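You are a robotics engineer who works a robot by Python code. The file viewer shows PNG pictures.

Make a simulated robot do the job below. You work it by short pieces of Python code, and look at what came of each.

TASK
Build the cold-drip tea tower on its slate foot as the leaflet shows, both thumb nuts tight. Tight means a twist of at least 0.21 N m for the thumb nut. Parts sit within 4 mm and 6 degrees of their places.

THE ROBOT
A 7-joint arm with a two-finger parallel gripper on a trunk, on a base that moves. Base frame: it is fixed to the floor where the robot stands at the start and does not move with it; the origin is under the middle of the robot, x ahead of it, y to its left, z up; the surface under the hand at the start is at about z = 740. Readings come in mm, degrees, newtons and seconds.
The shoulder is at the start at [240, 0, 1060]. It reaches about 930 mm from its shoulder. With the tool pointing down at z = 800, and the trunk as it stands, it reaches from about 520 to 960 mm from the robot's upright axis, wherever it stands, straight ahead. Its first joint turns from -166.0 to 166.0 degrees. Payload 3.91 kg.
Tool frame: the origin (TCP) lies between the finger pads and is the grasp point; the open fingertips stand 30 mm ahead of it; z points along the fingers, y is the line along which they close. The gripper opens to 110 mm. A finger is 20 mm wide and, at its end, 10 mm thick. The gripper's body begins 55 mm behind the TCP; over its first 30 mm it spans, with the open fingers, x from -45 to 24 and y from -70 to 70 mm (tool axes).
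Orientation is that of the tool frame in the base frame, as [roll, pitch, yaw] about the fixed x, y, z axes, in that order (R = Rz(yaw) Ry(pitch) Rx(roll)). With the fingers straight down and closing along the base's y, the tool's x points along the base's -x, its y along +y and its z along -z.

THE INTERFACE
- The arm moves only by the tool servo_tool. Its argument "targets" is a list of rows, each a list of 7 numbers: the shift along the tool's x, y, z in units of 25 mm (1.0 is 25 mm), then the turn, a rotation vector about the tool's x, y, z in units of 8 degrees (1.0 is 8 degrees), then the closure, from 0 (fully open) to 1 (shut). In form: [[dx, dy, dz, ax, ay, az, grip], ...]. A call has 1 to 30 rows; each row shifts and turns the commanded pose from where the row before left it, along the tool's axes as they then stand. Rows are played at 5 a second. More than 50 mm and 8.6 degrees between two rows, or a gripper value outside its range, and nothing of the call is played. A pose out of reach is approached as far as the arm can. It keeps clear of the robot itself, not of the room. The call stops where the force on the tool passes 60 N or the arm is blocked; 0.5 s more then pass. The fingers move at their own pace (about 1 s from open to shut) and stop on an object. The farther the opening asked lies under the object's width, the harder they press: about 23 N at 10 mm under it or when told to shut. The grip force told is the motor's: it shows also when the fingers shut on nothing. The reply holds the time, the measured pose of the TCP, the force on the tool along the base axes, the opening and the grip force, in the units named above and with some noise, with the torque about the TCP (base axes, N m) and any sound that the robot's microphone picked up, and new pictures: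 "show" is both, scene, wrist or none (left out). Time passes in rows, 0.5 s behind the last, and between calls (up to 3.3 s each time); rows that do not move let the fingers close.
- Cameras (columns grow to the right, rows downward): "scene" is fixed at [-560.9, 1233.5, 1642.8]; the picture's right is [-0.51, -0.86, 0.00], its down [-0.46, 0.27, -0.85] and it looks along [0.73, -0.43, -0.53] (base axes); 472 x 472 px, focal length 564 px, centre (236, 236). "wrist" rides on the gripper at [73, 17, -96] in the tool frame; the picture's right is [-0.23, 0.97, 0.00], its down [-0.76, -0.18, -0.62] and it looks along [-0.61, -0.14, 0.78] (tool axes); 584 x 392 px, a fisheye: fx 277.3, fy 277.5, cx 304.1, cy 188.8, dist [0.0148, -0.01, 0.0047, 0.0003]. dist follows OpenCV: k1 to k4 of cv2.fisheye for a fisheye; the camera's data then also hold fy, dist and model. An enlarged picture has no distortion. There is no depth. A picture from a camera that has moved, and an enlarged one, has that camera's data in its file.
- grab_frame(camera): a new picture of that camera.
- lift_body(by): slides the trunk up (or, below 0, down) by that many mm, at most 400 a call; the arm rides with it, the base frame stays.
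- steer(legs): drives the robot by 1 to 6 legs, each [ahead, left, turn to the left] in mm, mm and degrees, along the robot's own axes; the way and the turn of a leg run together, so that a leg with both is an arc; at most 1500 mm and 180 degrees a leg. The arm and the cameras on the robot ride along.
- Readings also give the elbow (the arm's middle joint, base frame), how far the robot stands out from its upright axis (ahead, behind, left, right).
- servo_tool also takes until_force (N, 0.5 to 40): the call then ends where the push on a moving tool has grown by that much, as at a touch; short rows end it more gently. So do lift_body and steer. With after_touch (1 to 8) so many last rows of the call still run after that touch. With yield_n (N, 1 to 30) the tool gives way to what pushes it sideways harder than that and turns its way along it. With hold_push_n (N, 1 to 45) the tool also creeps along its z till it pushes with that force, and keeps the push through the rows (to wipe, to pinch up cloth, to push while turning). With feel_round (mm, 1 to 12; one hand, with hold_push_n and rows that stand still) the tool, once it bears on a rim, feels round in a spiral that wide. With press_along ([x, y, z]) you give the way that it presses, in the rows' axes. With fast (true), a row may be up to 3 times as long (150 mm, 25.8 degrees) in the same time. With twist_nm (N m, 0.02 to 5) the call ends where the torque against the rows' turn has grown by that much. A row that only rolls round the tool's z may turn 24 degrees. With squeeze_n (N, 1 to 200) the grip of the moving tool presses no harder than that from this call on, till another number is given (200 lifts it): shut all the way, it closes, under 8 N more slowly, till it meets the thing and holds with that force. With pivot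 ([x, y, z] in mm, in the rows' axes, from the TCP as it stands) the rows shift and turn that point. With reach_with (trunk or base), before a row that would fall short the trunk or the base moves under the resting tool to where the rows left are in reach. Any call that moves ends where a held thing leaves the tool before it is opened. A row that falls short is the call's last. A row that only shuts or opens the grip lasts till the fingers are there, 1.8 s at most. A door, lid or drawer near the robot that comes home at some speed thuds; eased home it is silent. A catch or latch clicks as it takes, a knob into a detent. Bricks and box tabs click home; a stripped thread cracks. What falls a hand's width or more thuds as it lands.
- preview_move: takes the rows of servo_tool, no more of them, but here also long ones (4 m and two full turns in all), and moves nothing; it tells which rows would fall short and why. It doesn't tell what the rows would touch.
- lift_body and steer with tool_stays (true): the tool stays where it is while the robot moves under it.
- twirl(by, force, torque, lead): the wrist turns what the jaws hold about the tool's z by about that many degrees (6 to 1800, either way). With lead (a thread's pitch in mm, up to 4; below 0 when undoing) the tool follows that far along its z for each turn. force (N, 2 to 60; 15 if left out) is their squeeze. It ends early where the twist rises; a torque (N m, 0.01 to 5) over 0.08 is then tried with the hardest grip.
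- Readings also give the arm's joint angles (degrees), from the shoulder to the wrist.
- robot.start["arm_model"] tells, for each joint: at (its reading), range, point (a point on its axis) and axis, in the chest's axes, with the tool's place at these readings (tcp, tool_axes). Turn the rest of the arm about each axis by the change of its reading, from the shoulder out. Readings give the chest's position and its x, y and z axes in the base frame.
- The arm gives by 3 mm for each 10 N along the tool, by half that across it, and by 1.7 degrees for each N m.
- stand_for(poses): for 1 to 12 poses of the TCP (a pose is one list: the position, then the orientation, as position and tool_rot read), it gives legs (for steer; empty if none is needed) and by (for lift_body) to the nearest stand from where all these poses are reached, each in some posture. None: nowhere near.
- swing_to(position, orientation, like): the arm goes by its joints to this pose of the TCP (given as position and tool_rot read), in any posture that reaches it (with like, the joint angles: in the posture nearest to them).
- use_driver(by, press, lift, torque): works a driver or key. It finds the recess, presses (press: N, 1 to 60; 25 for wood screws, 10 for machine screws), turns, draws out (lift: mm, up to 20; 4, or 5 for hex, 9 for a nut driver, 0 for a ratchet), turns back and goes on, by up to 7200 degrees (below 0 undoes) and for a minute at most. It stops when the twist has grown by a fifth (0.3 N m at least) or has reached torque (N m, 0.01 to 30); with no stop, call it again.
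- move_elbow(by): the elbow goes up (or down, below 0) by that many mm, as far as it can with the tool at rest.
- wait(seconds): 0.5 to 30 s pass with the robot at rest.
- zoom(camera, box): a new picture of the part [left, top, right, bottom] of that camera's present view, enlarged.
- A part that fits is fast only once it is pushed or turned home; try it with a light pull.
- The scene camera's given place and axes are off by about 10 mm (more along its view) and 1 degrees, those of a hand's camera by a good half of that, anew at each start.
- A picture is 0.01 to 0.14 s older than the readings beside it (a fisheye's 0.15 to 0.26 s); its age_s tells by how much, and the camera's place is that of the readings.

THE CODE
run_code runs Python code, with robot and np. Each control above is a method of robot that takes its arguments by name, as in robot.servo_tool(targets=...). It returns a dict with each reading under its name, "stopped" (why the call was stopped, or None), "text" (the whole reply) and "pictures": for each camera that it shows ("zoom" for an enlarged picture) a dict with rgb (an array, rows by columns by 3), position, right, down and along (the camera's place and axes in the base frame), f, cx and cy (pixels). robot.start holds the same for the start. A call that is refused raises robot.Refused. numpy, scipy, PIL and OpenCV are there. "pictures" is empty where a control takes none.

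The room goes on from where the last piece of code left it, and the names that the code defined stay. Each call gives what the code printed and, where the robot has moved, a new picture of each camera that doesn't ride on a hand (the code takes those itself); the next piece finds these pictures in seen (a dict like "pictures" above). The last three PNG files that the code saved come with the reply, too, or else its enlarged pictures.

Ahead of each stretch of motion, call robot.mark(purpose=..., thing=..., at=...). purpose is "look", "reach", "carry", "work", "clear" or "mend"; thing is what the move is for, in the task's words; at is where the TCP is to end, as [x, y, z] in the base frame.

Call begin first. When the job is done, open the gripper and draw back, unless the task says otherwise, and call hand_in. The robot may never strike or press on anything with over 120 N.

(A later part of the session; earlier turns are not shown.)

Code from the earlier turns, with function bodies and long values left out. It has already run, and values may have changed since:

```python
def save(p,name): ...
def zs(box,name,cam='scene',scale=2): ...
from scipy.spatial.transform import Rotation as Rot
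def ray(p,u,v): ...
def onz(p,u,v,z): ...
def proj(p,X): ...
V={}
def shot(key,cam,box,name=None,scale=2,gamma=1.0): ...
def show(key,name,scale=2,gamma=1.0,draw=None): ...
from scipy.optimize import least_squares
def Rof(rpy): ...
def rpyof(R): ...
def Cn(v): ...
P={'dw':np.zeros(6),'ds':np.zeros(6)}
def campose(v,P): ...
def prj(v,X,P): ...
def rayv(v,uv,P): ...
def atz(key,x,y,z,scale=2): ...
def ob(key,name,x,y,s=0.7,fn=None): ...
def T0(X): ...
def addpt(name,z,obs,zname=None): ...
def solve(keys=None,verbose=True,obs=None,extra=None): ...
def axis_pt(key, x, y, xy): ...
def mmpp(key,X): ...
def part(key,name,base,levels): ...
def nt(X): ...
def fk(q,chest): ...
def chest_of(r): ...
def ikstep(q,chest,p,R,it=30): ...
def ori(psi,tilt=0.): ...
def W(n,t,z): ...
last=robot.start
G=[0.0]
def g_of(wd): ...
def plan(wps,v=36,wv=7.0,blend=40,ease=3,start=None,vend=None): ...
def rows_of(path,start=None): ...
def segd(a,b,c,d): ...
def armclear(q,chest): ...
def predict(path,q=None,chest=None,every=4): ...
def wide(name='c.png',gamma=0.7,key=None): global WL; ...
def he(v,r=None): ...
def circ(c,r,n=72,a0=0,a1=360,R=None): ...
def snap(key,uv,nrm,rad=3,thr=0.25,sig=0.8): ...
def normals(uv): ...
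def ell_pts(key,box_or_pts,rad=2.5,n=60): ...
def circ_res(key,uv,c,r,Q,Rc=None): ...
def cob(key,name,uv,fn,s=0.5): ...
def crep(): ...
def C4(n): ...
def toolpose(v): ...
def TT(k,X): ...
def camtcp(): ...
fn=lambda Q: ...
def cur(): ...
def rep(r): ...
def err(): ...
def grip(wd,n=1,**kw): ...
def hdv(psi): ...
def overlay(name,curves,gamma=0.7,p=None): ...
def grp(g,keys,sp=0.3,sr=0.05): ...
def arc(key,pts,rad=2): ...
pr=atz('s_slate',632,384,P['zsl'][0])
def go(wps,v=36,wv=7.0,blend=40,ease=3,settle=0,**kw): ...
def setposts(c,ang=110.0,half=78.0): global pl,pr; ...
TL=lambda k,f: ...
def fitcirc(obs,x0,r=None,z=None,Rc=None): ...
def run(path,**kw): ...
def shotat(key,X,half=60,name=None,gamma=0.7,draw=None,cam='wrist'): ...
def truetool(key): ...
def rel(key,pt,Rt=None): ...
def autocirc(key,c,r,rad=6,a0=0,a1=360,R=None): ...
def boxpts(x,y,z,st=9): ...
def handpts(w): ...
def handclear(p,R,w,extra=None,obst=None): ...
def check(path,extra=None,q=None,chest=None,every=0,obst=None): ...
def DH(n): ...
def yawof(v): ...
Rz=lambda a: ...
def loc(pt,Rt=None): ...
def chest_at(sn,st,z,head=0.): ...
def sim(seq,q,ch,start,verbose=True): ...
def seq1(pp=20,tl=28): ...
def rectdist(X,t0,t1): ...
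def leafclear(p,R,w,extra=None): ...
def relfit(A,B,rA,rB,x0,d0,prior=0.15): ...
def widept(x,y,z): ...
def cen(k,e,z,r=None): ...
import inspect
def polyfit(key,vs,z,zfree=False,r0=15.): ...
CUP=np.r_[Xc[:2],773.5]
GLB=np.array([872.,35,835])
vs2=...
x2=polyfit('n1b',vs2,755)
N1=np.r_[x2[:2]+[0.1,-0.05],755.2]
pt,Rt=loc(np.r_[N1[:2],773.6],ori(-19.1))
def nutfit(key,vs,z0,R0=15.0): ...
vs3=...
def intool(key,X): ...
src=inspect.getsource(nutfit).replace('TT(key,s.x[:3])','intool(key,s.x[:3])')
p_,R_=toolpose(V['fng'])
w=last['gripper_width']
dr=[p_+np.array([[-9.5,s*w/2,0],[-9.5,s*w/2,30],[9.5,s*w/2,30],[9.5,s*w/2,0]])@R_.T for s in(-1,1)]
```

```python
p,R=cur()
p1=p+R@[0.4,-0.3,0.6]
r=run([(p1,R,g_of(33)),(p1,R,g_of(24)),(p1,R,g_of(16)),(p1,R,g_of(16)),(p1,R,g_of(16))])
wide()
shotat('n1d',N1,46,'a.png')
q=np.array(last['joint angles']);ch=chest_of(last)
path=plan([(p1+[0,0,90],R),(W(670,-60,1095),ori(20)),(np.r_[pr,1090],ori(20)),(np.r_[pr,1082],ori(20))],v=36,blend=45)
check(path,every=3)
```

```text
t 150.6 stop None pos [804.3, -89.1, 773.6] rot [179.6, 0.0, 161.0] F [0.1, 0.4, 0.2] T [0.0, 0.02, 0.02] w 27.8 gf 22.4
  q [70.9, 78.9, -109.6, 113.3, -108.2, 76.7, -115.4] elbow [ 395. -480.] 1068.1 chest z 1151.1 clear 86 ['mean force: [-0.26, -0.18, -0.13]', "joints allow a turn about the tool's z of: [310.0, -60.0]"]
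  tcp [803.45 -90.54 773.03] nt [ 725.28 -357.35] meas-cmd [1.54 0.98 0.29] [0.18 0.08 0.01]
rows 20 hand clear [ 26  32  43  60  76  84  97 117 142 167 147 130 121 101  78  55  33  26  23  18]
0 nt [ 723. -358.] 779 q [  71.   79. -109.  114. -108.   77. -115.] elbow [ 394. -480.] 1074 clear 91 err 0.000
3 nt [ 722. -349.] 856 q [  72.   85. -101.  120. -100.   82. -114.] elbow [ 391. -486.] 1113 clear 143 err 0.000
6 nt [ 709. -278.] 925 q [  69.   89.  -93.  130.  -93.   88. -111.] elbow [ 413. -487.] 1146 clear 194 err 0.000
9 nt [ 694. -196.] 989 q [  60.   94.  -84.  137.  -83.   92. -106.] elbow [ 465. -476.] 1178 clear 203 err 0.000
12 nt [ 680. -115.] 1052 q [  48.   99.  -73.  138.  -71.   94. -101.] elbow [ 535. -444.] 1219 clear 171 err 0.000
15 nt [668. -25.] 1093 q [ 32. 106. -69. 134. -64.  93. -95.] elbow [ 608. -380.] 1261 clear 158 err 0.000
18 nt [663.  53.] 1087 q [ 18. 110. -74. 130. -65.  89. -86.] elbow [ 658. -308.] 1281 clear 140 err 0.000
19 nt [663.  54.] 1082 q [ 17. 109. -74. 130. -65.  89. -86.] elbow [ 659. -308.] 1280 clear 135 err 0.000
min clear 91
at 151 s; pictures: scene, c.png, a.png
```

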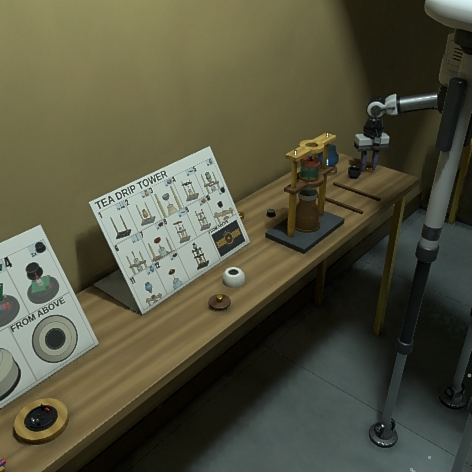

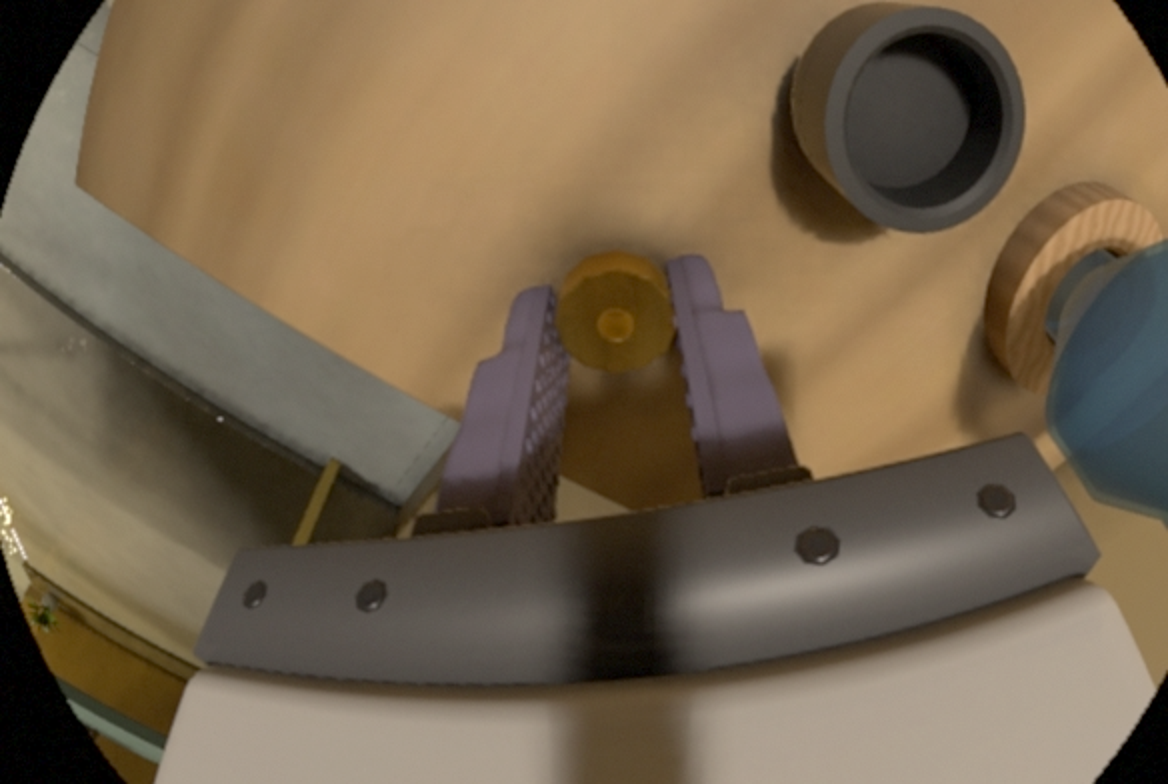

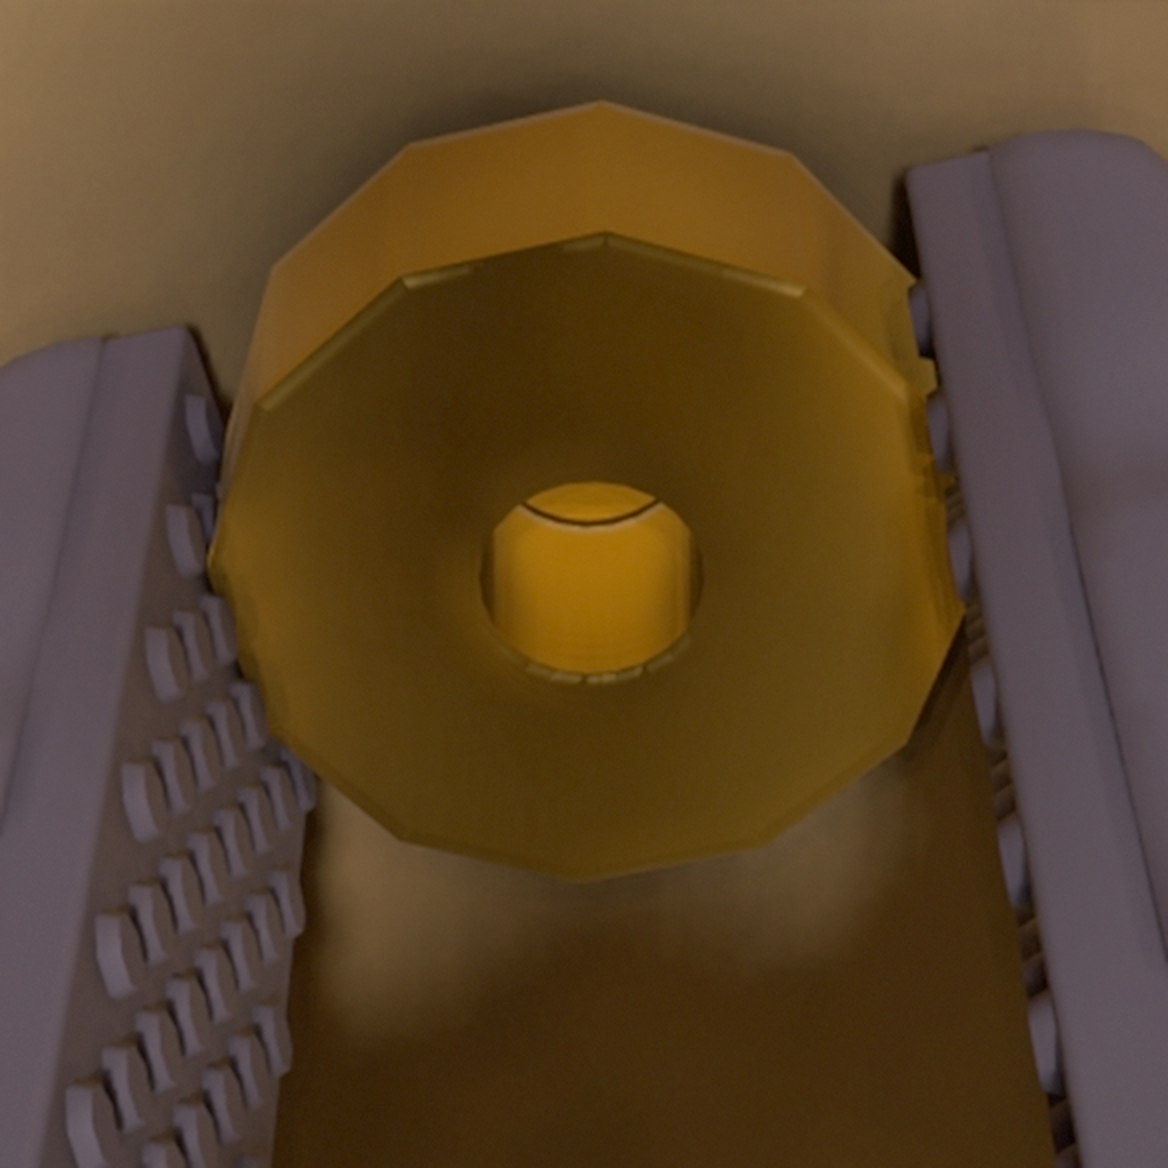

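```python
vs4=[(606,232),(805,286),(908,746),(762,847),(582,881),(402,841),(210,567),(257,402),(401,275)]
x4=nutfit('n1d',vs4,755);NT=intool('n1d',x4[:3])
shotat('cupb',CUP,72,None);shotat('glbb',np.r_[GLB[:2],770],70,'b.png')
robot.mark(purpose='carry',thing='first thumb nut',at=[606.,275.,1065.])
p1,R=cur()
path=plan([(p1+[0,0,90],R),(W(670,-60,1100),ori(20)),(np.r_[pr,1106],ori(20)),(np.r_[pr,1100],ori(20))],v=36,blend=45)
r=run(path+[path[-1]]*2)
wide()
shotat('p1w',np.r_[pr,1045],62,'a.png')
shotat('p1s',np.r_[pr,1050],24,'b.png',cam='scene')
```

```text
nut [802.9  -90.49 753.84] flats 11.1 tool [ 0.52 -0.24 19.19] rms 0.96 | tilt [ 0.67 -0.94] rms 0.56
t 155.1 stop None pos [610.0, 277.8, 1100.1] rot [-179.7, 0.1, -160.0] F [-0.3, 0.0, -0.7] T [0.02, -0.01, -0.02] w 27.8 gf 23.0
  q [16.8, 109.8, -72.5, 128.2, -63.8, 90.9, -86.2] elbow [ 660. -306.] 1284.0 chest z 1150.8 clear 151 ['mean force: [-0.16, -0.1, -0.64]', "joints allow a turn about the tool's z of: [260.0, -90.0]"]
  tcp [ 607.91  277.89 1098.21] nt [666.1   55.54] meas-cmd [ 1.91  2.55 -1.79] [-0.12 -0.17  0.05]
at 155 s; pictures: scene, c.png, a.png, b.png
```

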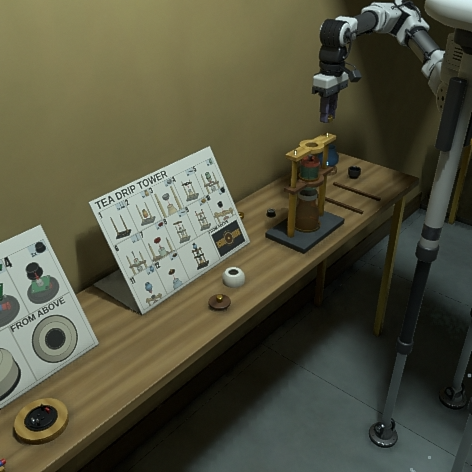

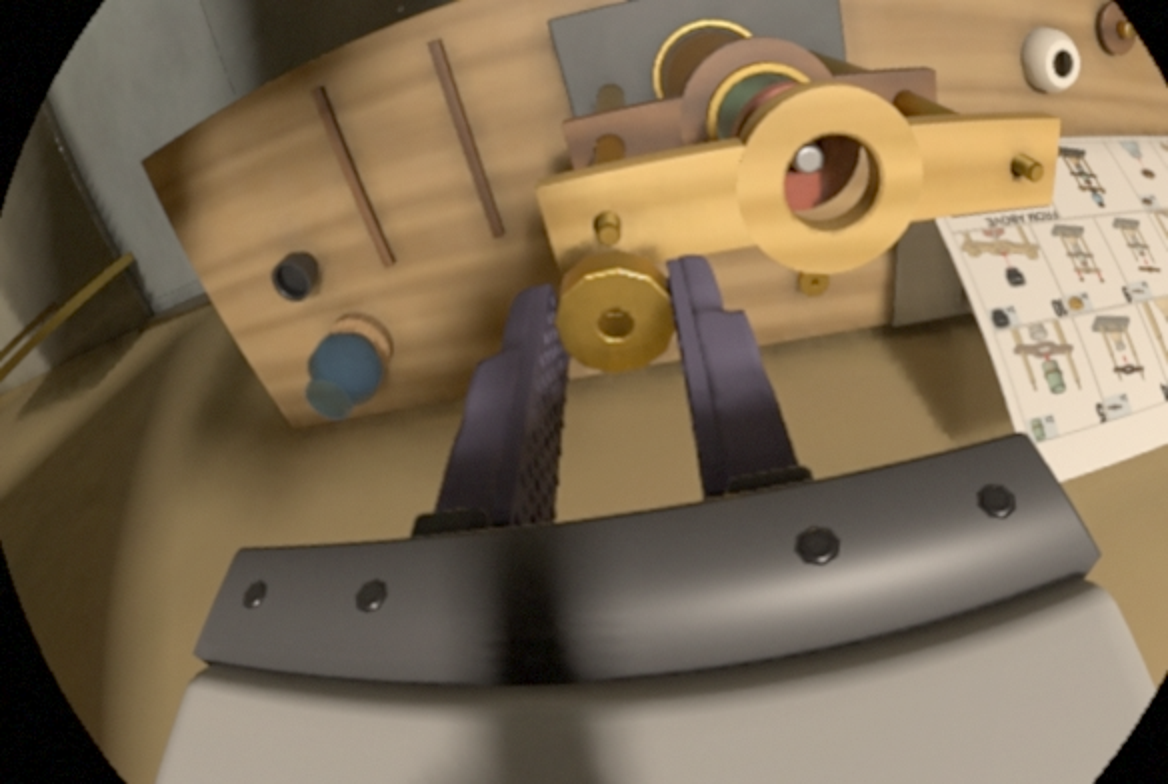

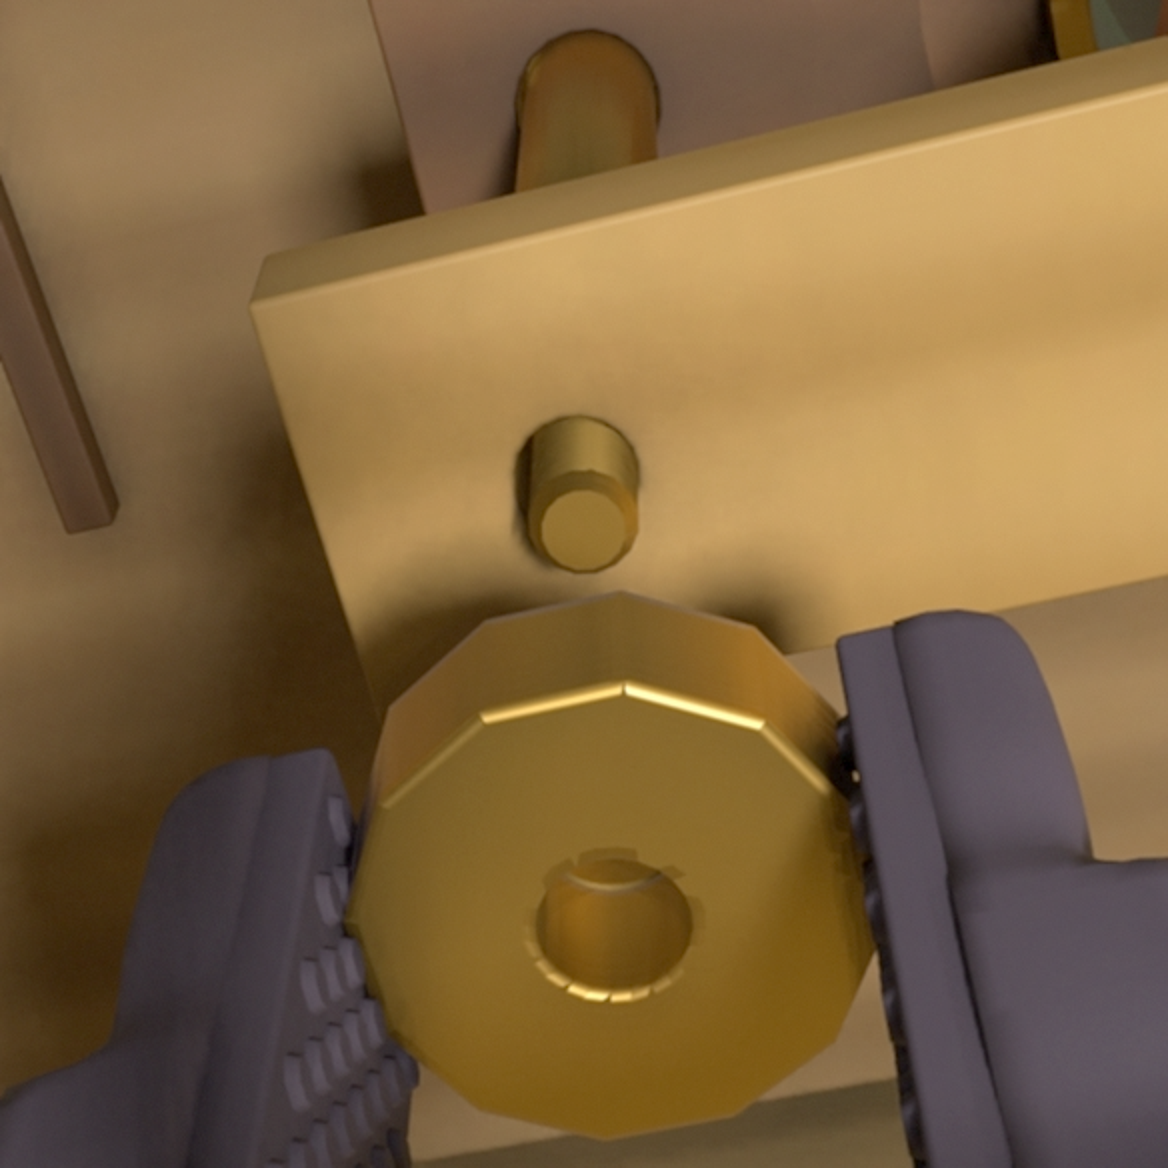

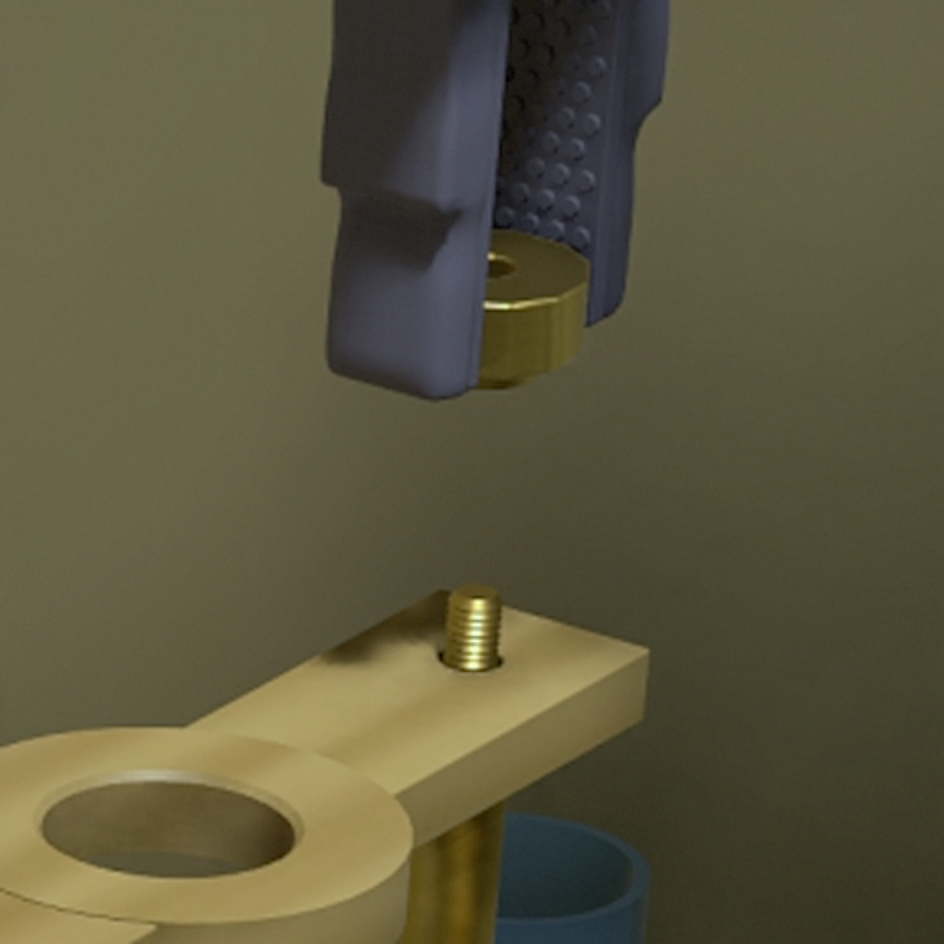

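```python
vs5=[(625,683),(765,720),(836,1043),(740,1113),(608,1139),(481,1110),(347,919),(381,802),(481,713)]
x5=nutfit('p1w',vs5,1079)
shotat('p1s2',np.r_[pr,1050],17,'b.png',cam='scene')
Xl=widept(1033,172,1031.5);print(Xl)
shotat('p1l',Xl,24,'c.png')
Xr=atz('p1w',583,530,1031.5);print(Xr)
shotat('p1r',Xr,24,'a.png')
print(axis_pt('p1s',476,593,pr),axis_pt('p1s',493,266,pr))
```

```text
nut [ 607.62  277.52 1078.88] flats 20.4 tool [ 0.44 -0.19 19.33] rms 0.77 | tilt [ 0.55 -0.54] rms 0.67
[ 552.6   418.12 1031.5 ]
[ 605.58  275.17 1031.5 ]
(np.float64(1031.6517348412717), array(-1.88)) (np.float64(1080.6364091408932), array(-0.53))
at 155 s; pictures: b.png, c.png, a.png
```

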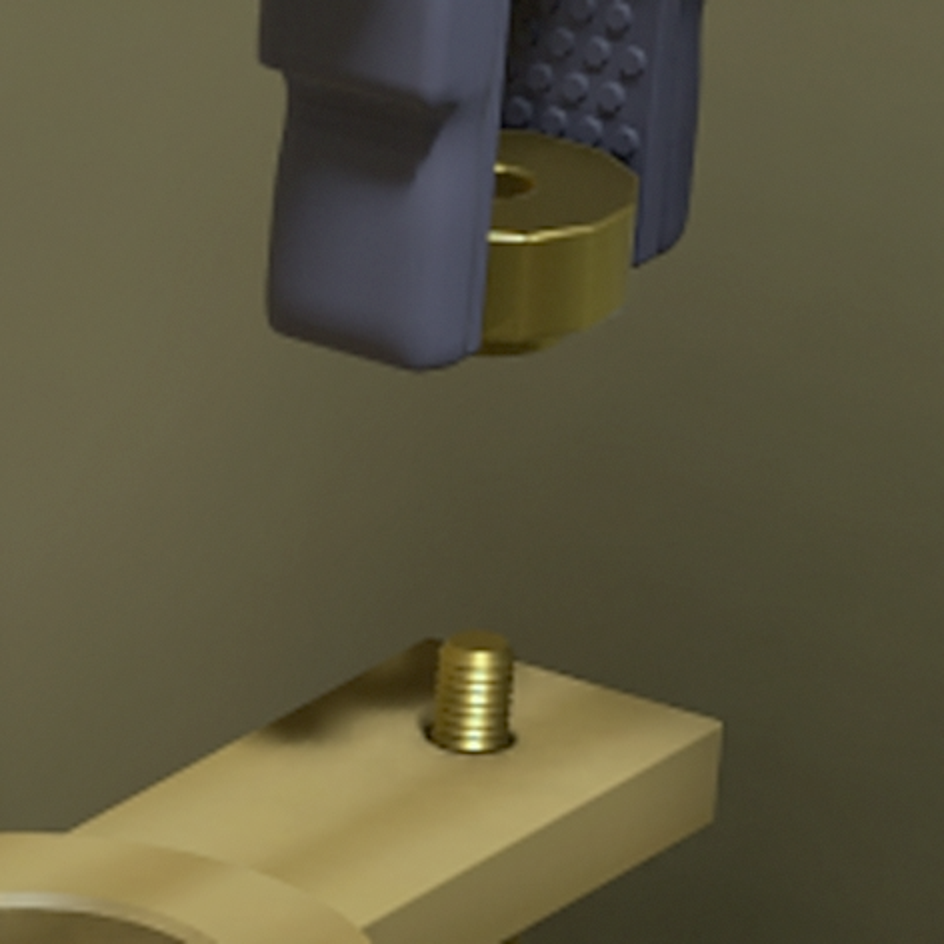

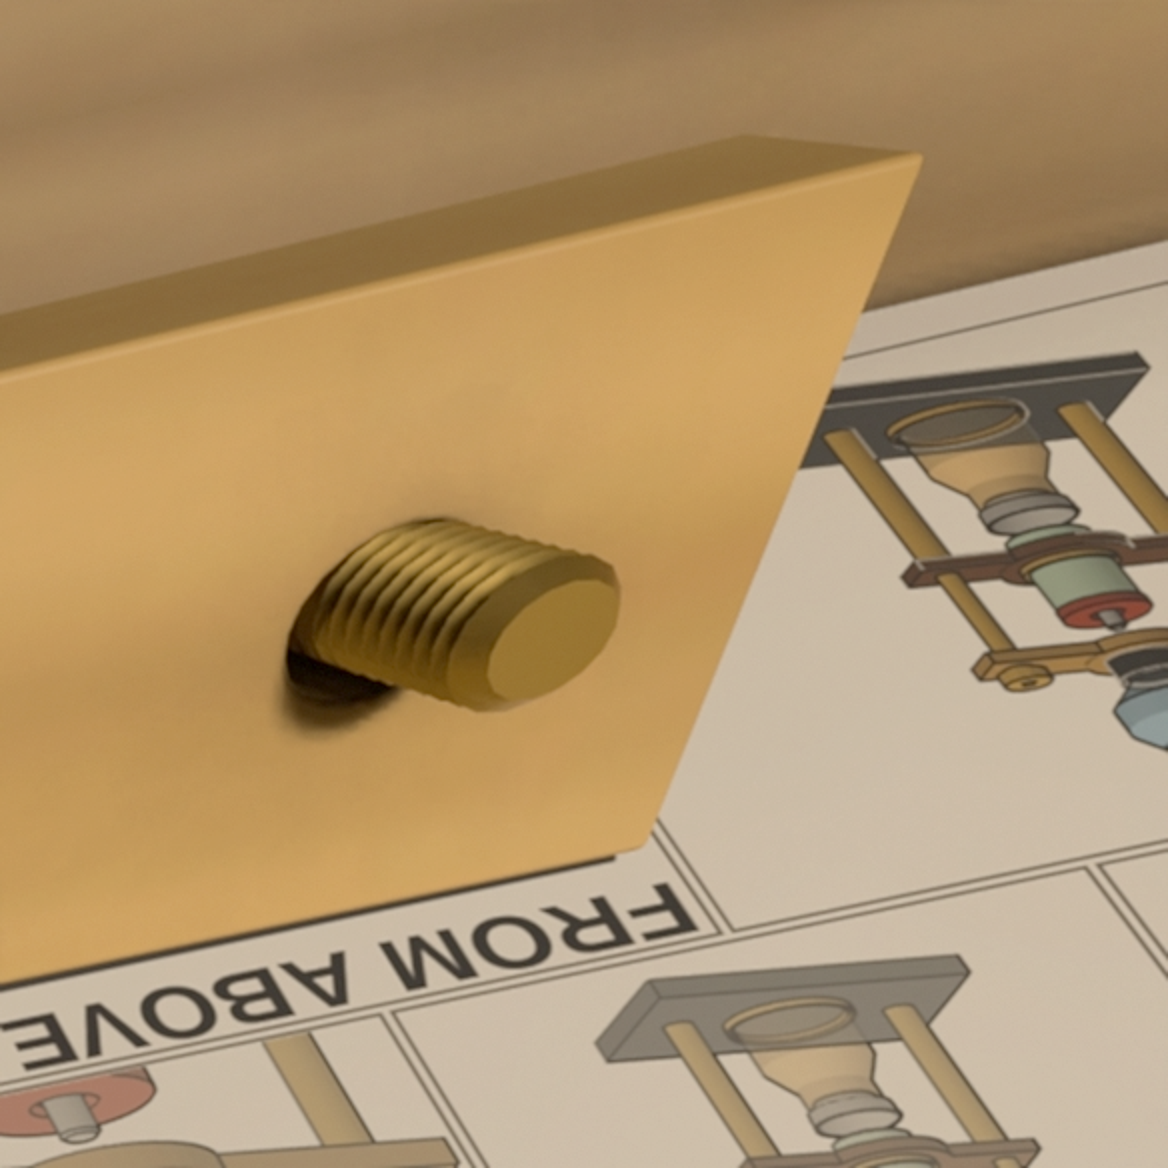

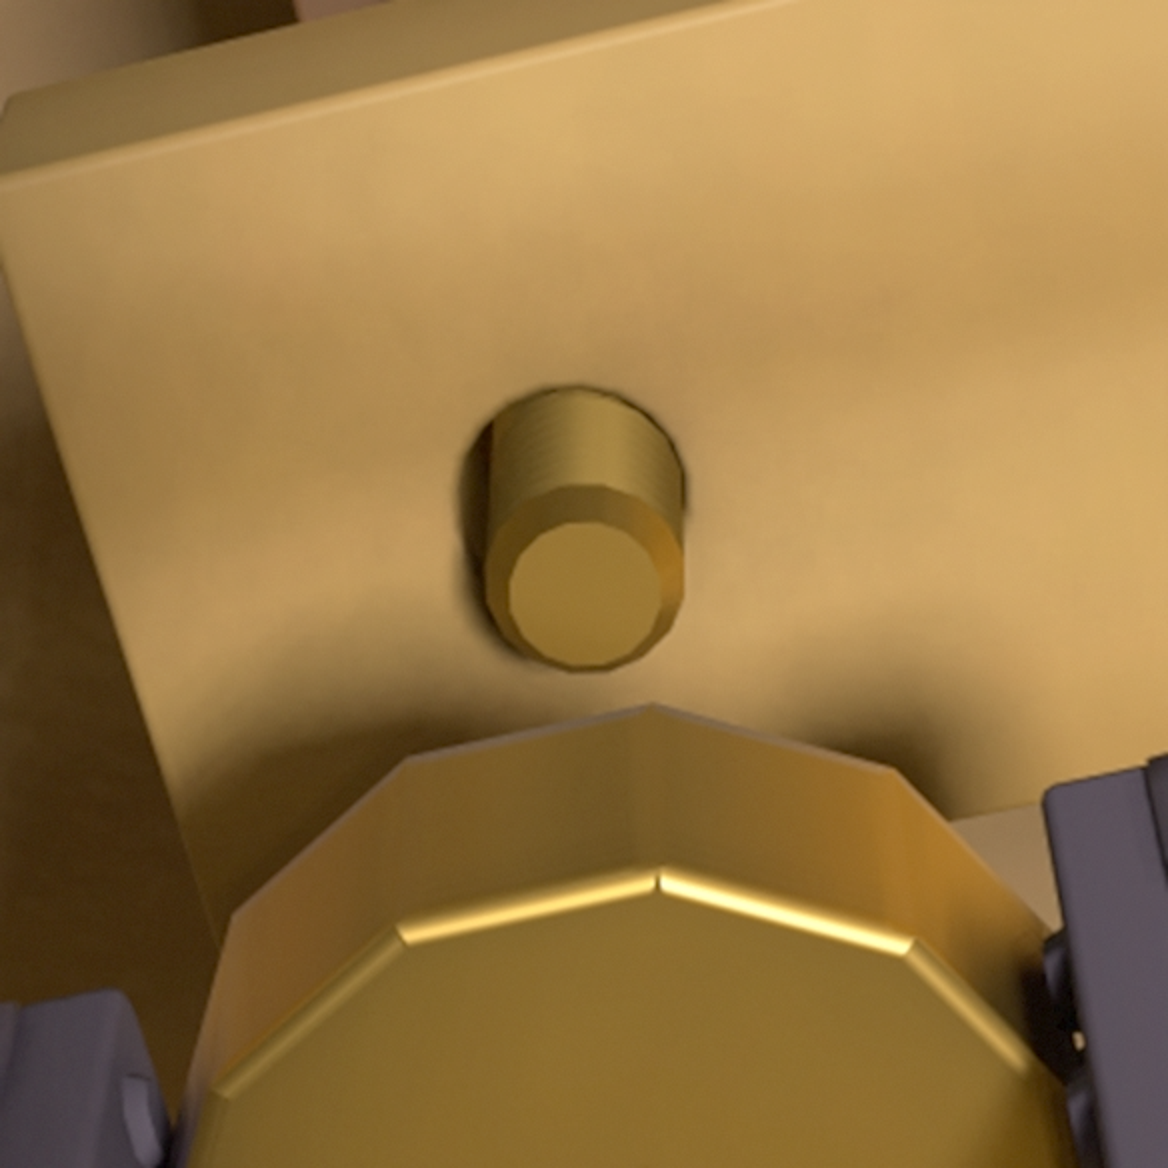

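```python
for z in (1028.5,1029.5,1030.5,1031.5):
    a=atz('p1r',585,594,z);b=atz('p1l',553,640,z);d=a[:2]-x5[:2]
    print(z,a,b,'sep %.2f'%np.linalg.norm(a-b),'post-nut',d,'along scene lateral %.2f'%(d@[np.cos(np.radians(50.6)),np.sin(np.radians(50.6))]))
print('post',axis_pt('p1s2',477,641,pr),axis_pt('p1s2',473,738,pr),'nut hole',axis_pt('p1s2',500,181,pr))
m=mmpp('p1s2',np.r_[pr,1075]);print(m)
print('nut right edge',axis_pt('p1s2',637,190,pr),axis_pt('p1s2',630,275,pr))
print('sign test',axis_pt('p1s2',477,641,pr+[np.cos(np.radians(50.6)),np.sin(np.radians(50.6))]))
```

```text
1028.5 [ 606.93  275.38 1028.5 ] [ 552.77  423.59 1028.5 ] sep 157.79 post-nut [-0.69 -2.14] along scene lateral -2.09
1029.5 [ 606.49  275.33 1029.5 ] [ 552.66  422.63 1029.5 ] sep 156.83 post-nut [-1.13 -2.19] along scene lateral -2.41
1030.5 [ 606.05  275.28 1030.5 ] [ 552.55  421.67 1030.5 ] sep 155.86 post-nut [-1.57 -2.23] along scene lateral -2.72
1031.5 [ 605.61  275.24 1031.5 ] [ 552.44  420.72 1031.5 ] sep 154.89 post-nut [-2.01 -2.28] along scene lateral -3.04
post (np.float64(1031.8310378418), array(-1.81)) (np.float64(1021.3377999769241), array(-2.2)) nut hole (np.float64(1080.6337390904118), array(-0.37))
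0.10026232966348547
nut right edge (np.float64(1080.4409191220714), array(-13.95)) (np.float64(1071.5395625248805), array(-13.98))
sign test (np.float64(1031.8294377809366), array(-2.81))
at 155 s; pictures: none, as the robot has not moved
```

```python
zt=1030.6
PR=atz('p1r',585,594,zt);PL=atz('p1l',553,640,zt)
FE=dict(pr=PR,pl=PL,cFR=atz('p1w',251,305,zt-10.6),cFL=atz('p1l',922,156,zt-10.6),cBL=atz('p1l',648,847,zt-10.6))
print(FE)
p,R=cur();d=PR[:2]-x5[:2]
pt=p+np.r_[d,-29.]
r=go([(pt+[0,0,12],R),(pt,R)],v=7,blend=4,ease=1.5,settle=2,until_force=3)
wide()
shotat('p2w',np.r_[PR[:2],1030],80,'a.png')
shotat('p2l',PL,26,'c.png')
shotat('p2s',np.r_[pr,1038],14,'b.png',cam='scene')
```

```text
{'pr': array([ 606.01,  275.28, 1030.6 ]), 'pl': array([ 552.54,  421.58, 1030.6 ]), 'cFR': array([ 596.61,  250.25, 1020.  ]), 'cFL': array([ 530.21,  433.29, 1020.  ]), 'cBL': array([ 563.5 ,  445.88, 1020.  ])}
t 157.1 stop None pos [605.8, 274.9, 1070.3] rot [-179.7, 0.1, -160.0] F [0.0, 0.4, -0.6] T [-0.02, 0.02, 0.02] w 27.8 gf 22.9
  q [16.8, 108.2, -75.9, 130.9, -67.3, 88.5, -84.9] elbow [ 665. -307.] 1271.7 chest z 1150.8 clear 122 ['mean force: [-0.16, 0.24, -1.07]', "joints allow a turn about the tool's z of: [260.0, -90.0]"]
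  tcp [ 605.71  275.45 1070.42] nt [663.21  53.99] meas-cmd [ 1.33  2.35 -0.58] [-0.11 -0.18  0.09]
at 157 s; pictures: scene, a.png, c.png, b.png
```

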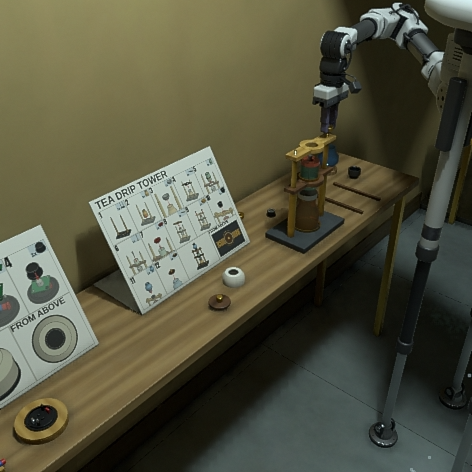

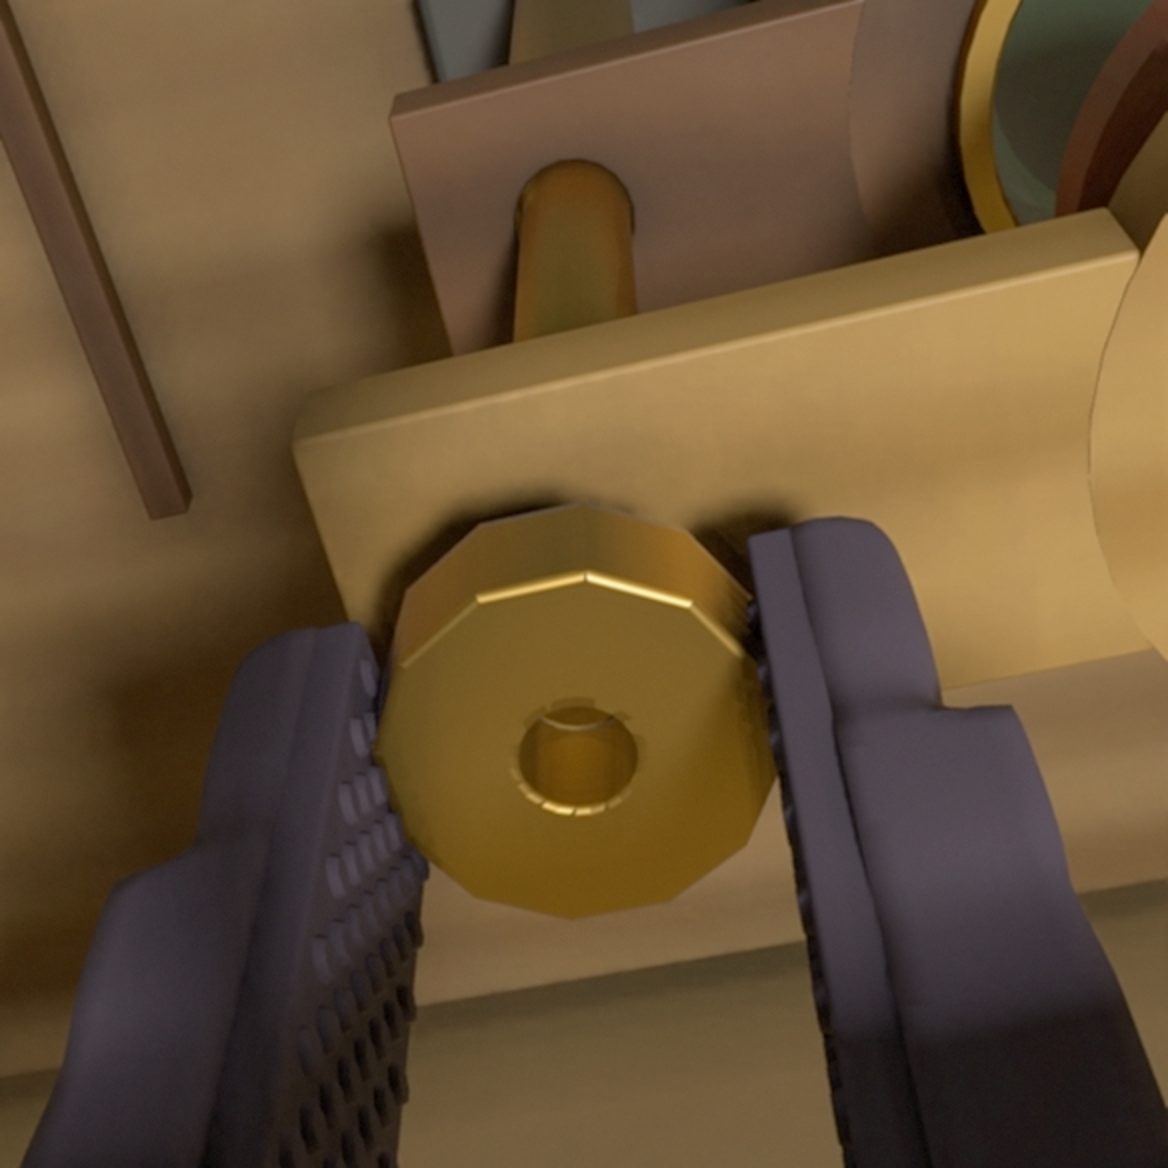

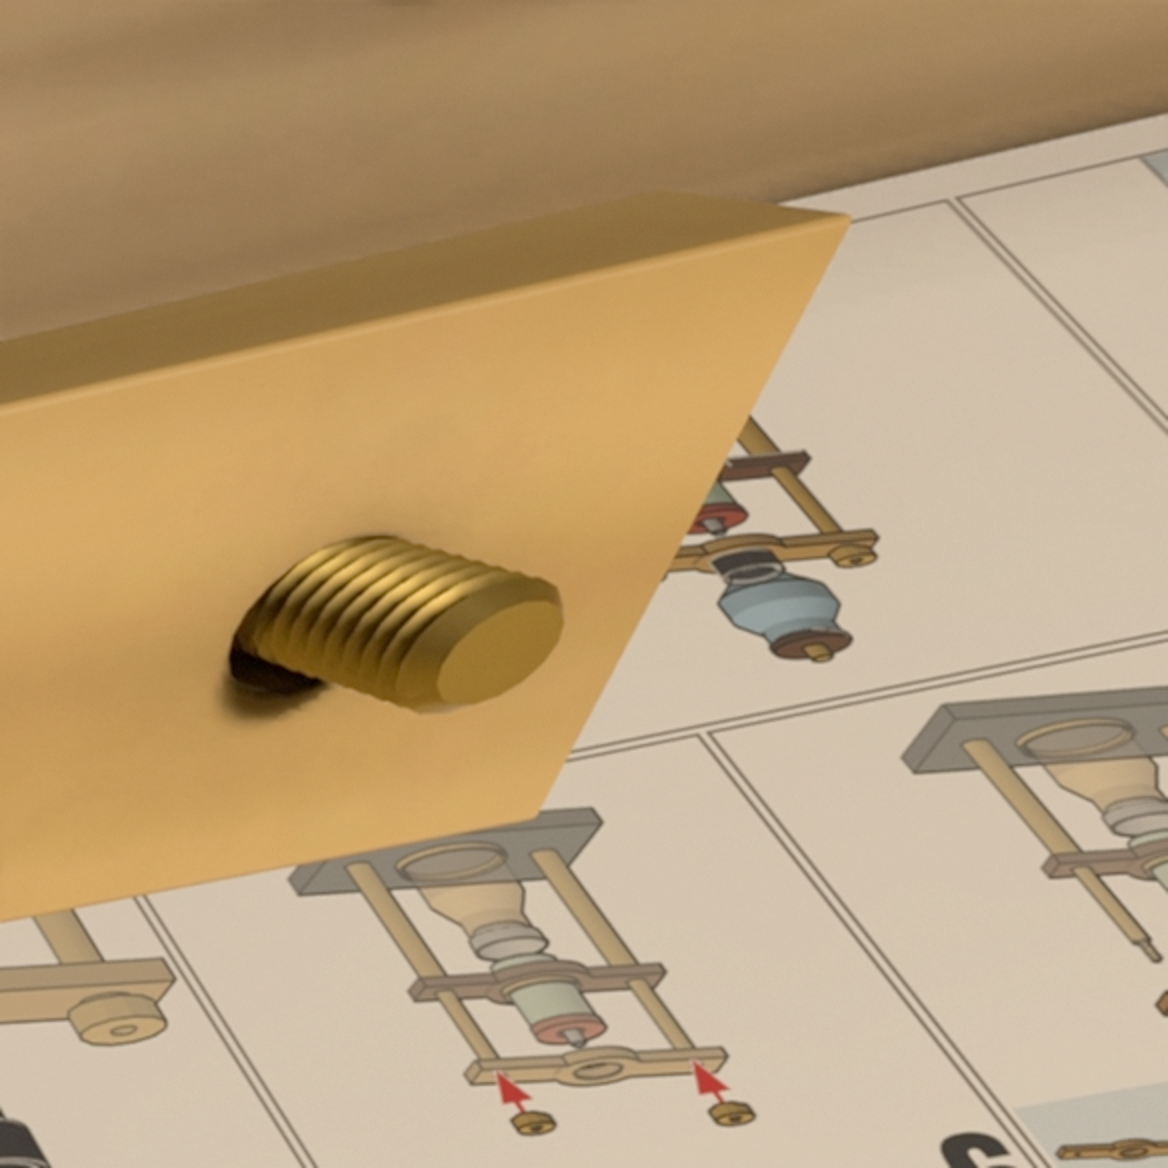

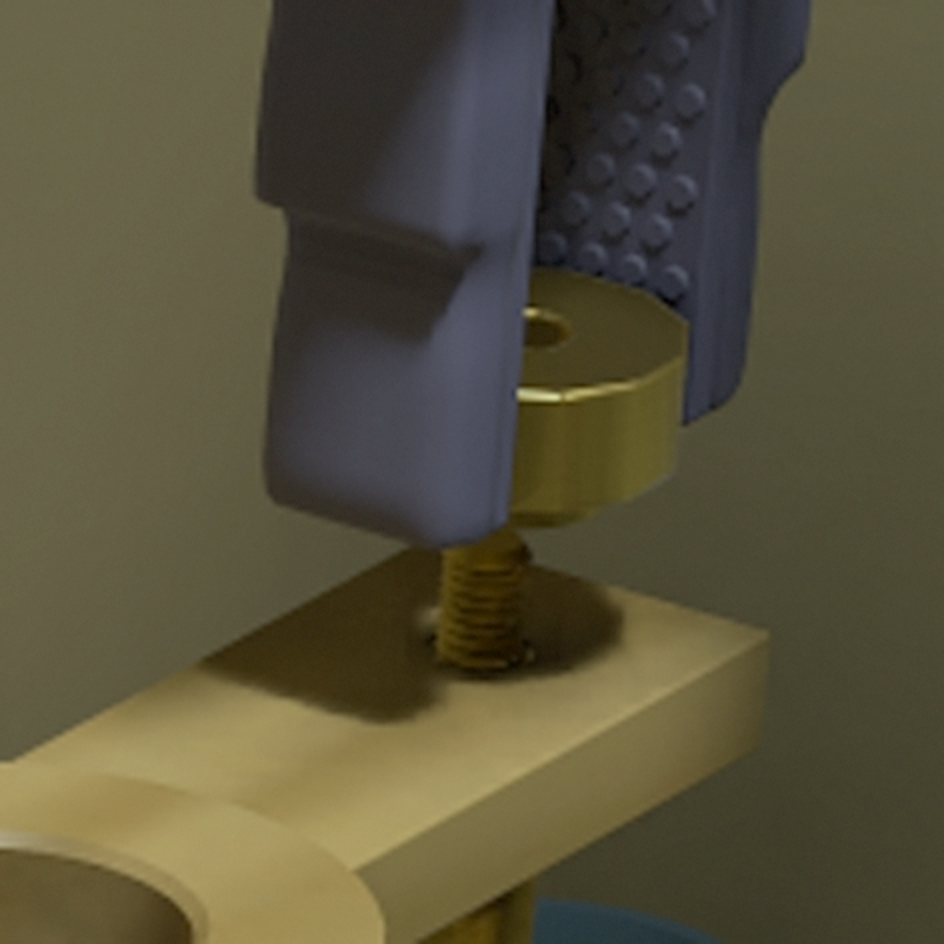

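```python
def track(obs,FE,yaw=False):
    def res(x):
        return np.concatenate([(prj(V[k],FE[n][None]+x[:3],P)[0]-np.array(uv)/2)*mmpp(k,FE[n])*2 for k,n,uv in obs])
    s=least_squares(res,[0,0,0]);print('shift',s.x,'res',s.fun.round(2));return s.x
vs6=[(587,572),(692,601),(746,843),(675,898),(576,919),(481,896),(377,751),(403,662),(477,595)]
x6=nutfit('p2w',vs6,1051)
sh=track([('p2w','cFR',(294,443)),('p2l','pl',(501,651)),('p2l','cFL',(851,218)),('p2l','cBL',(537,816))],FE)
print('post-nut',PR+sh-x6[:3])
print('scene post',axis_pt('p2s',482,590,pr),'nut edge',axis_pt('p2s',685,340,pr),axis_pt('p2s',678,440,pr),'hole',axis_pt('p2s',524,328,pr))
```

```text
nut [ 605.9   275.27 1050.26] flats 20.7 tool [-0.07 -0.18 20.16] rms 0.76 | tilt [ 0.89 -1.01] rms 0.58
shift [0.63 0.31 0.82] res [ 0.01 -0.09 -0.11  0.08  0.05 -0.06  0.06  0.08]
post-nut [  0.74   0.32 -18.84]
scene post (np.float64(1027.0270414515999), array(-1.7)) nut edge (np.float64(1051.2949440044133), array(-17.47)) (np.float64(1042.0356571574773), array(-17.62)) hole (np.float64(1051.5632349948005), array(-3.48))
at 157 s; pictures: none, as the robot has not moved
```

```python
p,R=cur();d=np.array([1.15,0.55,0])
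path=[(p+d*0.7+[0,0,-0.7],R,G[0]),(p+d+[0,0,-1.7],R,G[0])]+[(p+d+[0,0,-z],R,G[0]) for z in (2.7,3.7,4.7,5.5,6.3,7.1,7.9,8.7,9.5,10.3)]
r=run(path,until_force=2.5)
print(r['text'])
wide()
shotat('p3w',np.r_[PR[:2],1030],80,'a.png')
shotat('p3l',PL,26,'c.png')
shotat('p3s',np.r_[pr,1038],14,'b.png',cam='scene')
```

```text
t 160.3 stop stopped in row 12: the force on the tool changed by as much as was asked; the commanded pose now lies on the row's line, as far along as the tool got pos [606.6, 275.3, 1059.9] rot [-179.7, 0.1, -160.0] F [-0.2, -0.7, -0.7] T [-0.05, 0.01, -0.01] w 28.0 gf 22.5
  q [16.6, 107.6, -77.5, 131.3, -68.7, 87.7, -84.7] elbow [ 664. -306.] 1267.4 chest z 1150.8 clear 112 ["joints allow a turn about the tool's z of: [260.0, -90.0]", "stopped in row 12: the force on the tool changed by as much as was asked; the commanded pose now lies on the row's line, as far along as the tool got"]
  tcp [ 606.35  275.6  1059.37] nt [663.86  53.91] meas-cmd [ 0.81  1.96 -1.33] [-0.1  -0.14  0.11]
time_s: 160.3
position: [606.6, 275.3, 1059.9]
tool_rot: [-179.7, 0.1, -160.0]
ft_force: [-0.2, -0.7, -0.7]
wrist_torque: [-0.05, 0.01, -0.01]
gripper_width: 28.0
grasp_force: 22.5
joint angles: [16.6, 107.6, -77.5, 131.3, -68.7, 87.7, -84.7]
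elbow: [728.7, -63.4, 1267.4]
joints allow a turn about the tool's z of: [260.0, -90.0]
trunk travel left (down, up): [-667.0, 16.0]
robot x, y, heading: [156.9, 10.2, -0.8]
stands out: [651.0, 340.0, 340.0, 340.0]
chest position: [293.8, 8.6, 1150.8]
chest axes: [[0.9999, -0.0146, 0.0], [0.0146, 0.9999, 0.0], [0.0, 0.0, 1.0]]
stopped in row 12: the force on the tool changed by as much as was asked; the commanded pose now lies on the row's line, as far along as the tool got
at 160 s; pictures: scene, a.png, c.png, b.png
```

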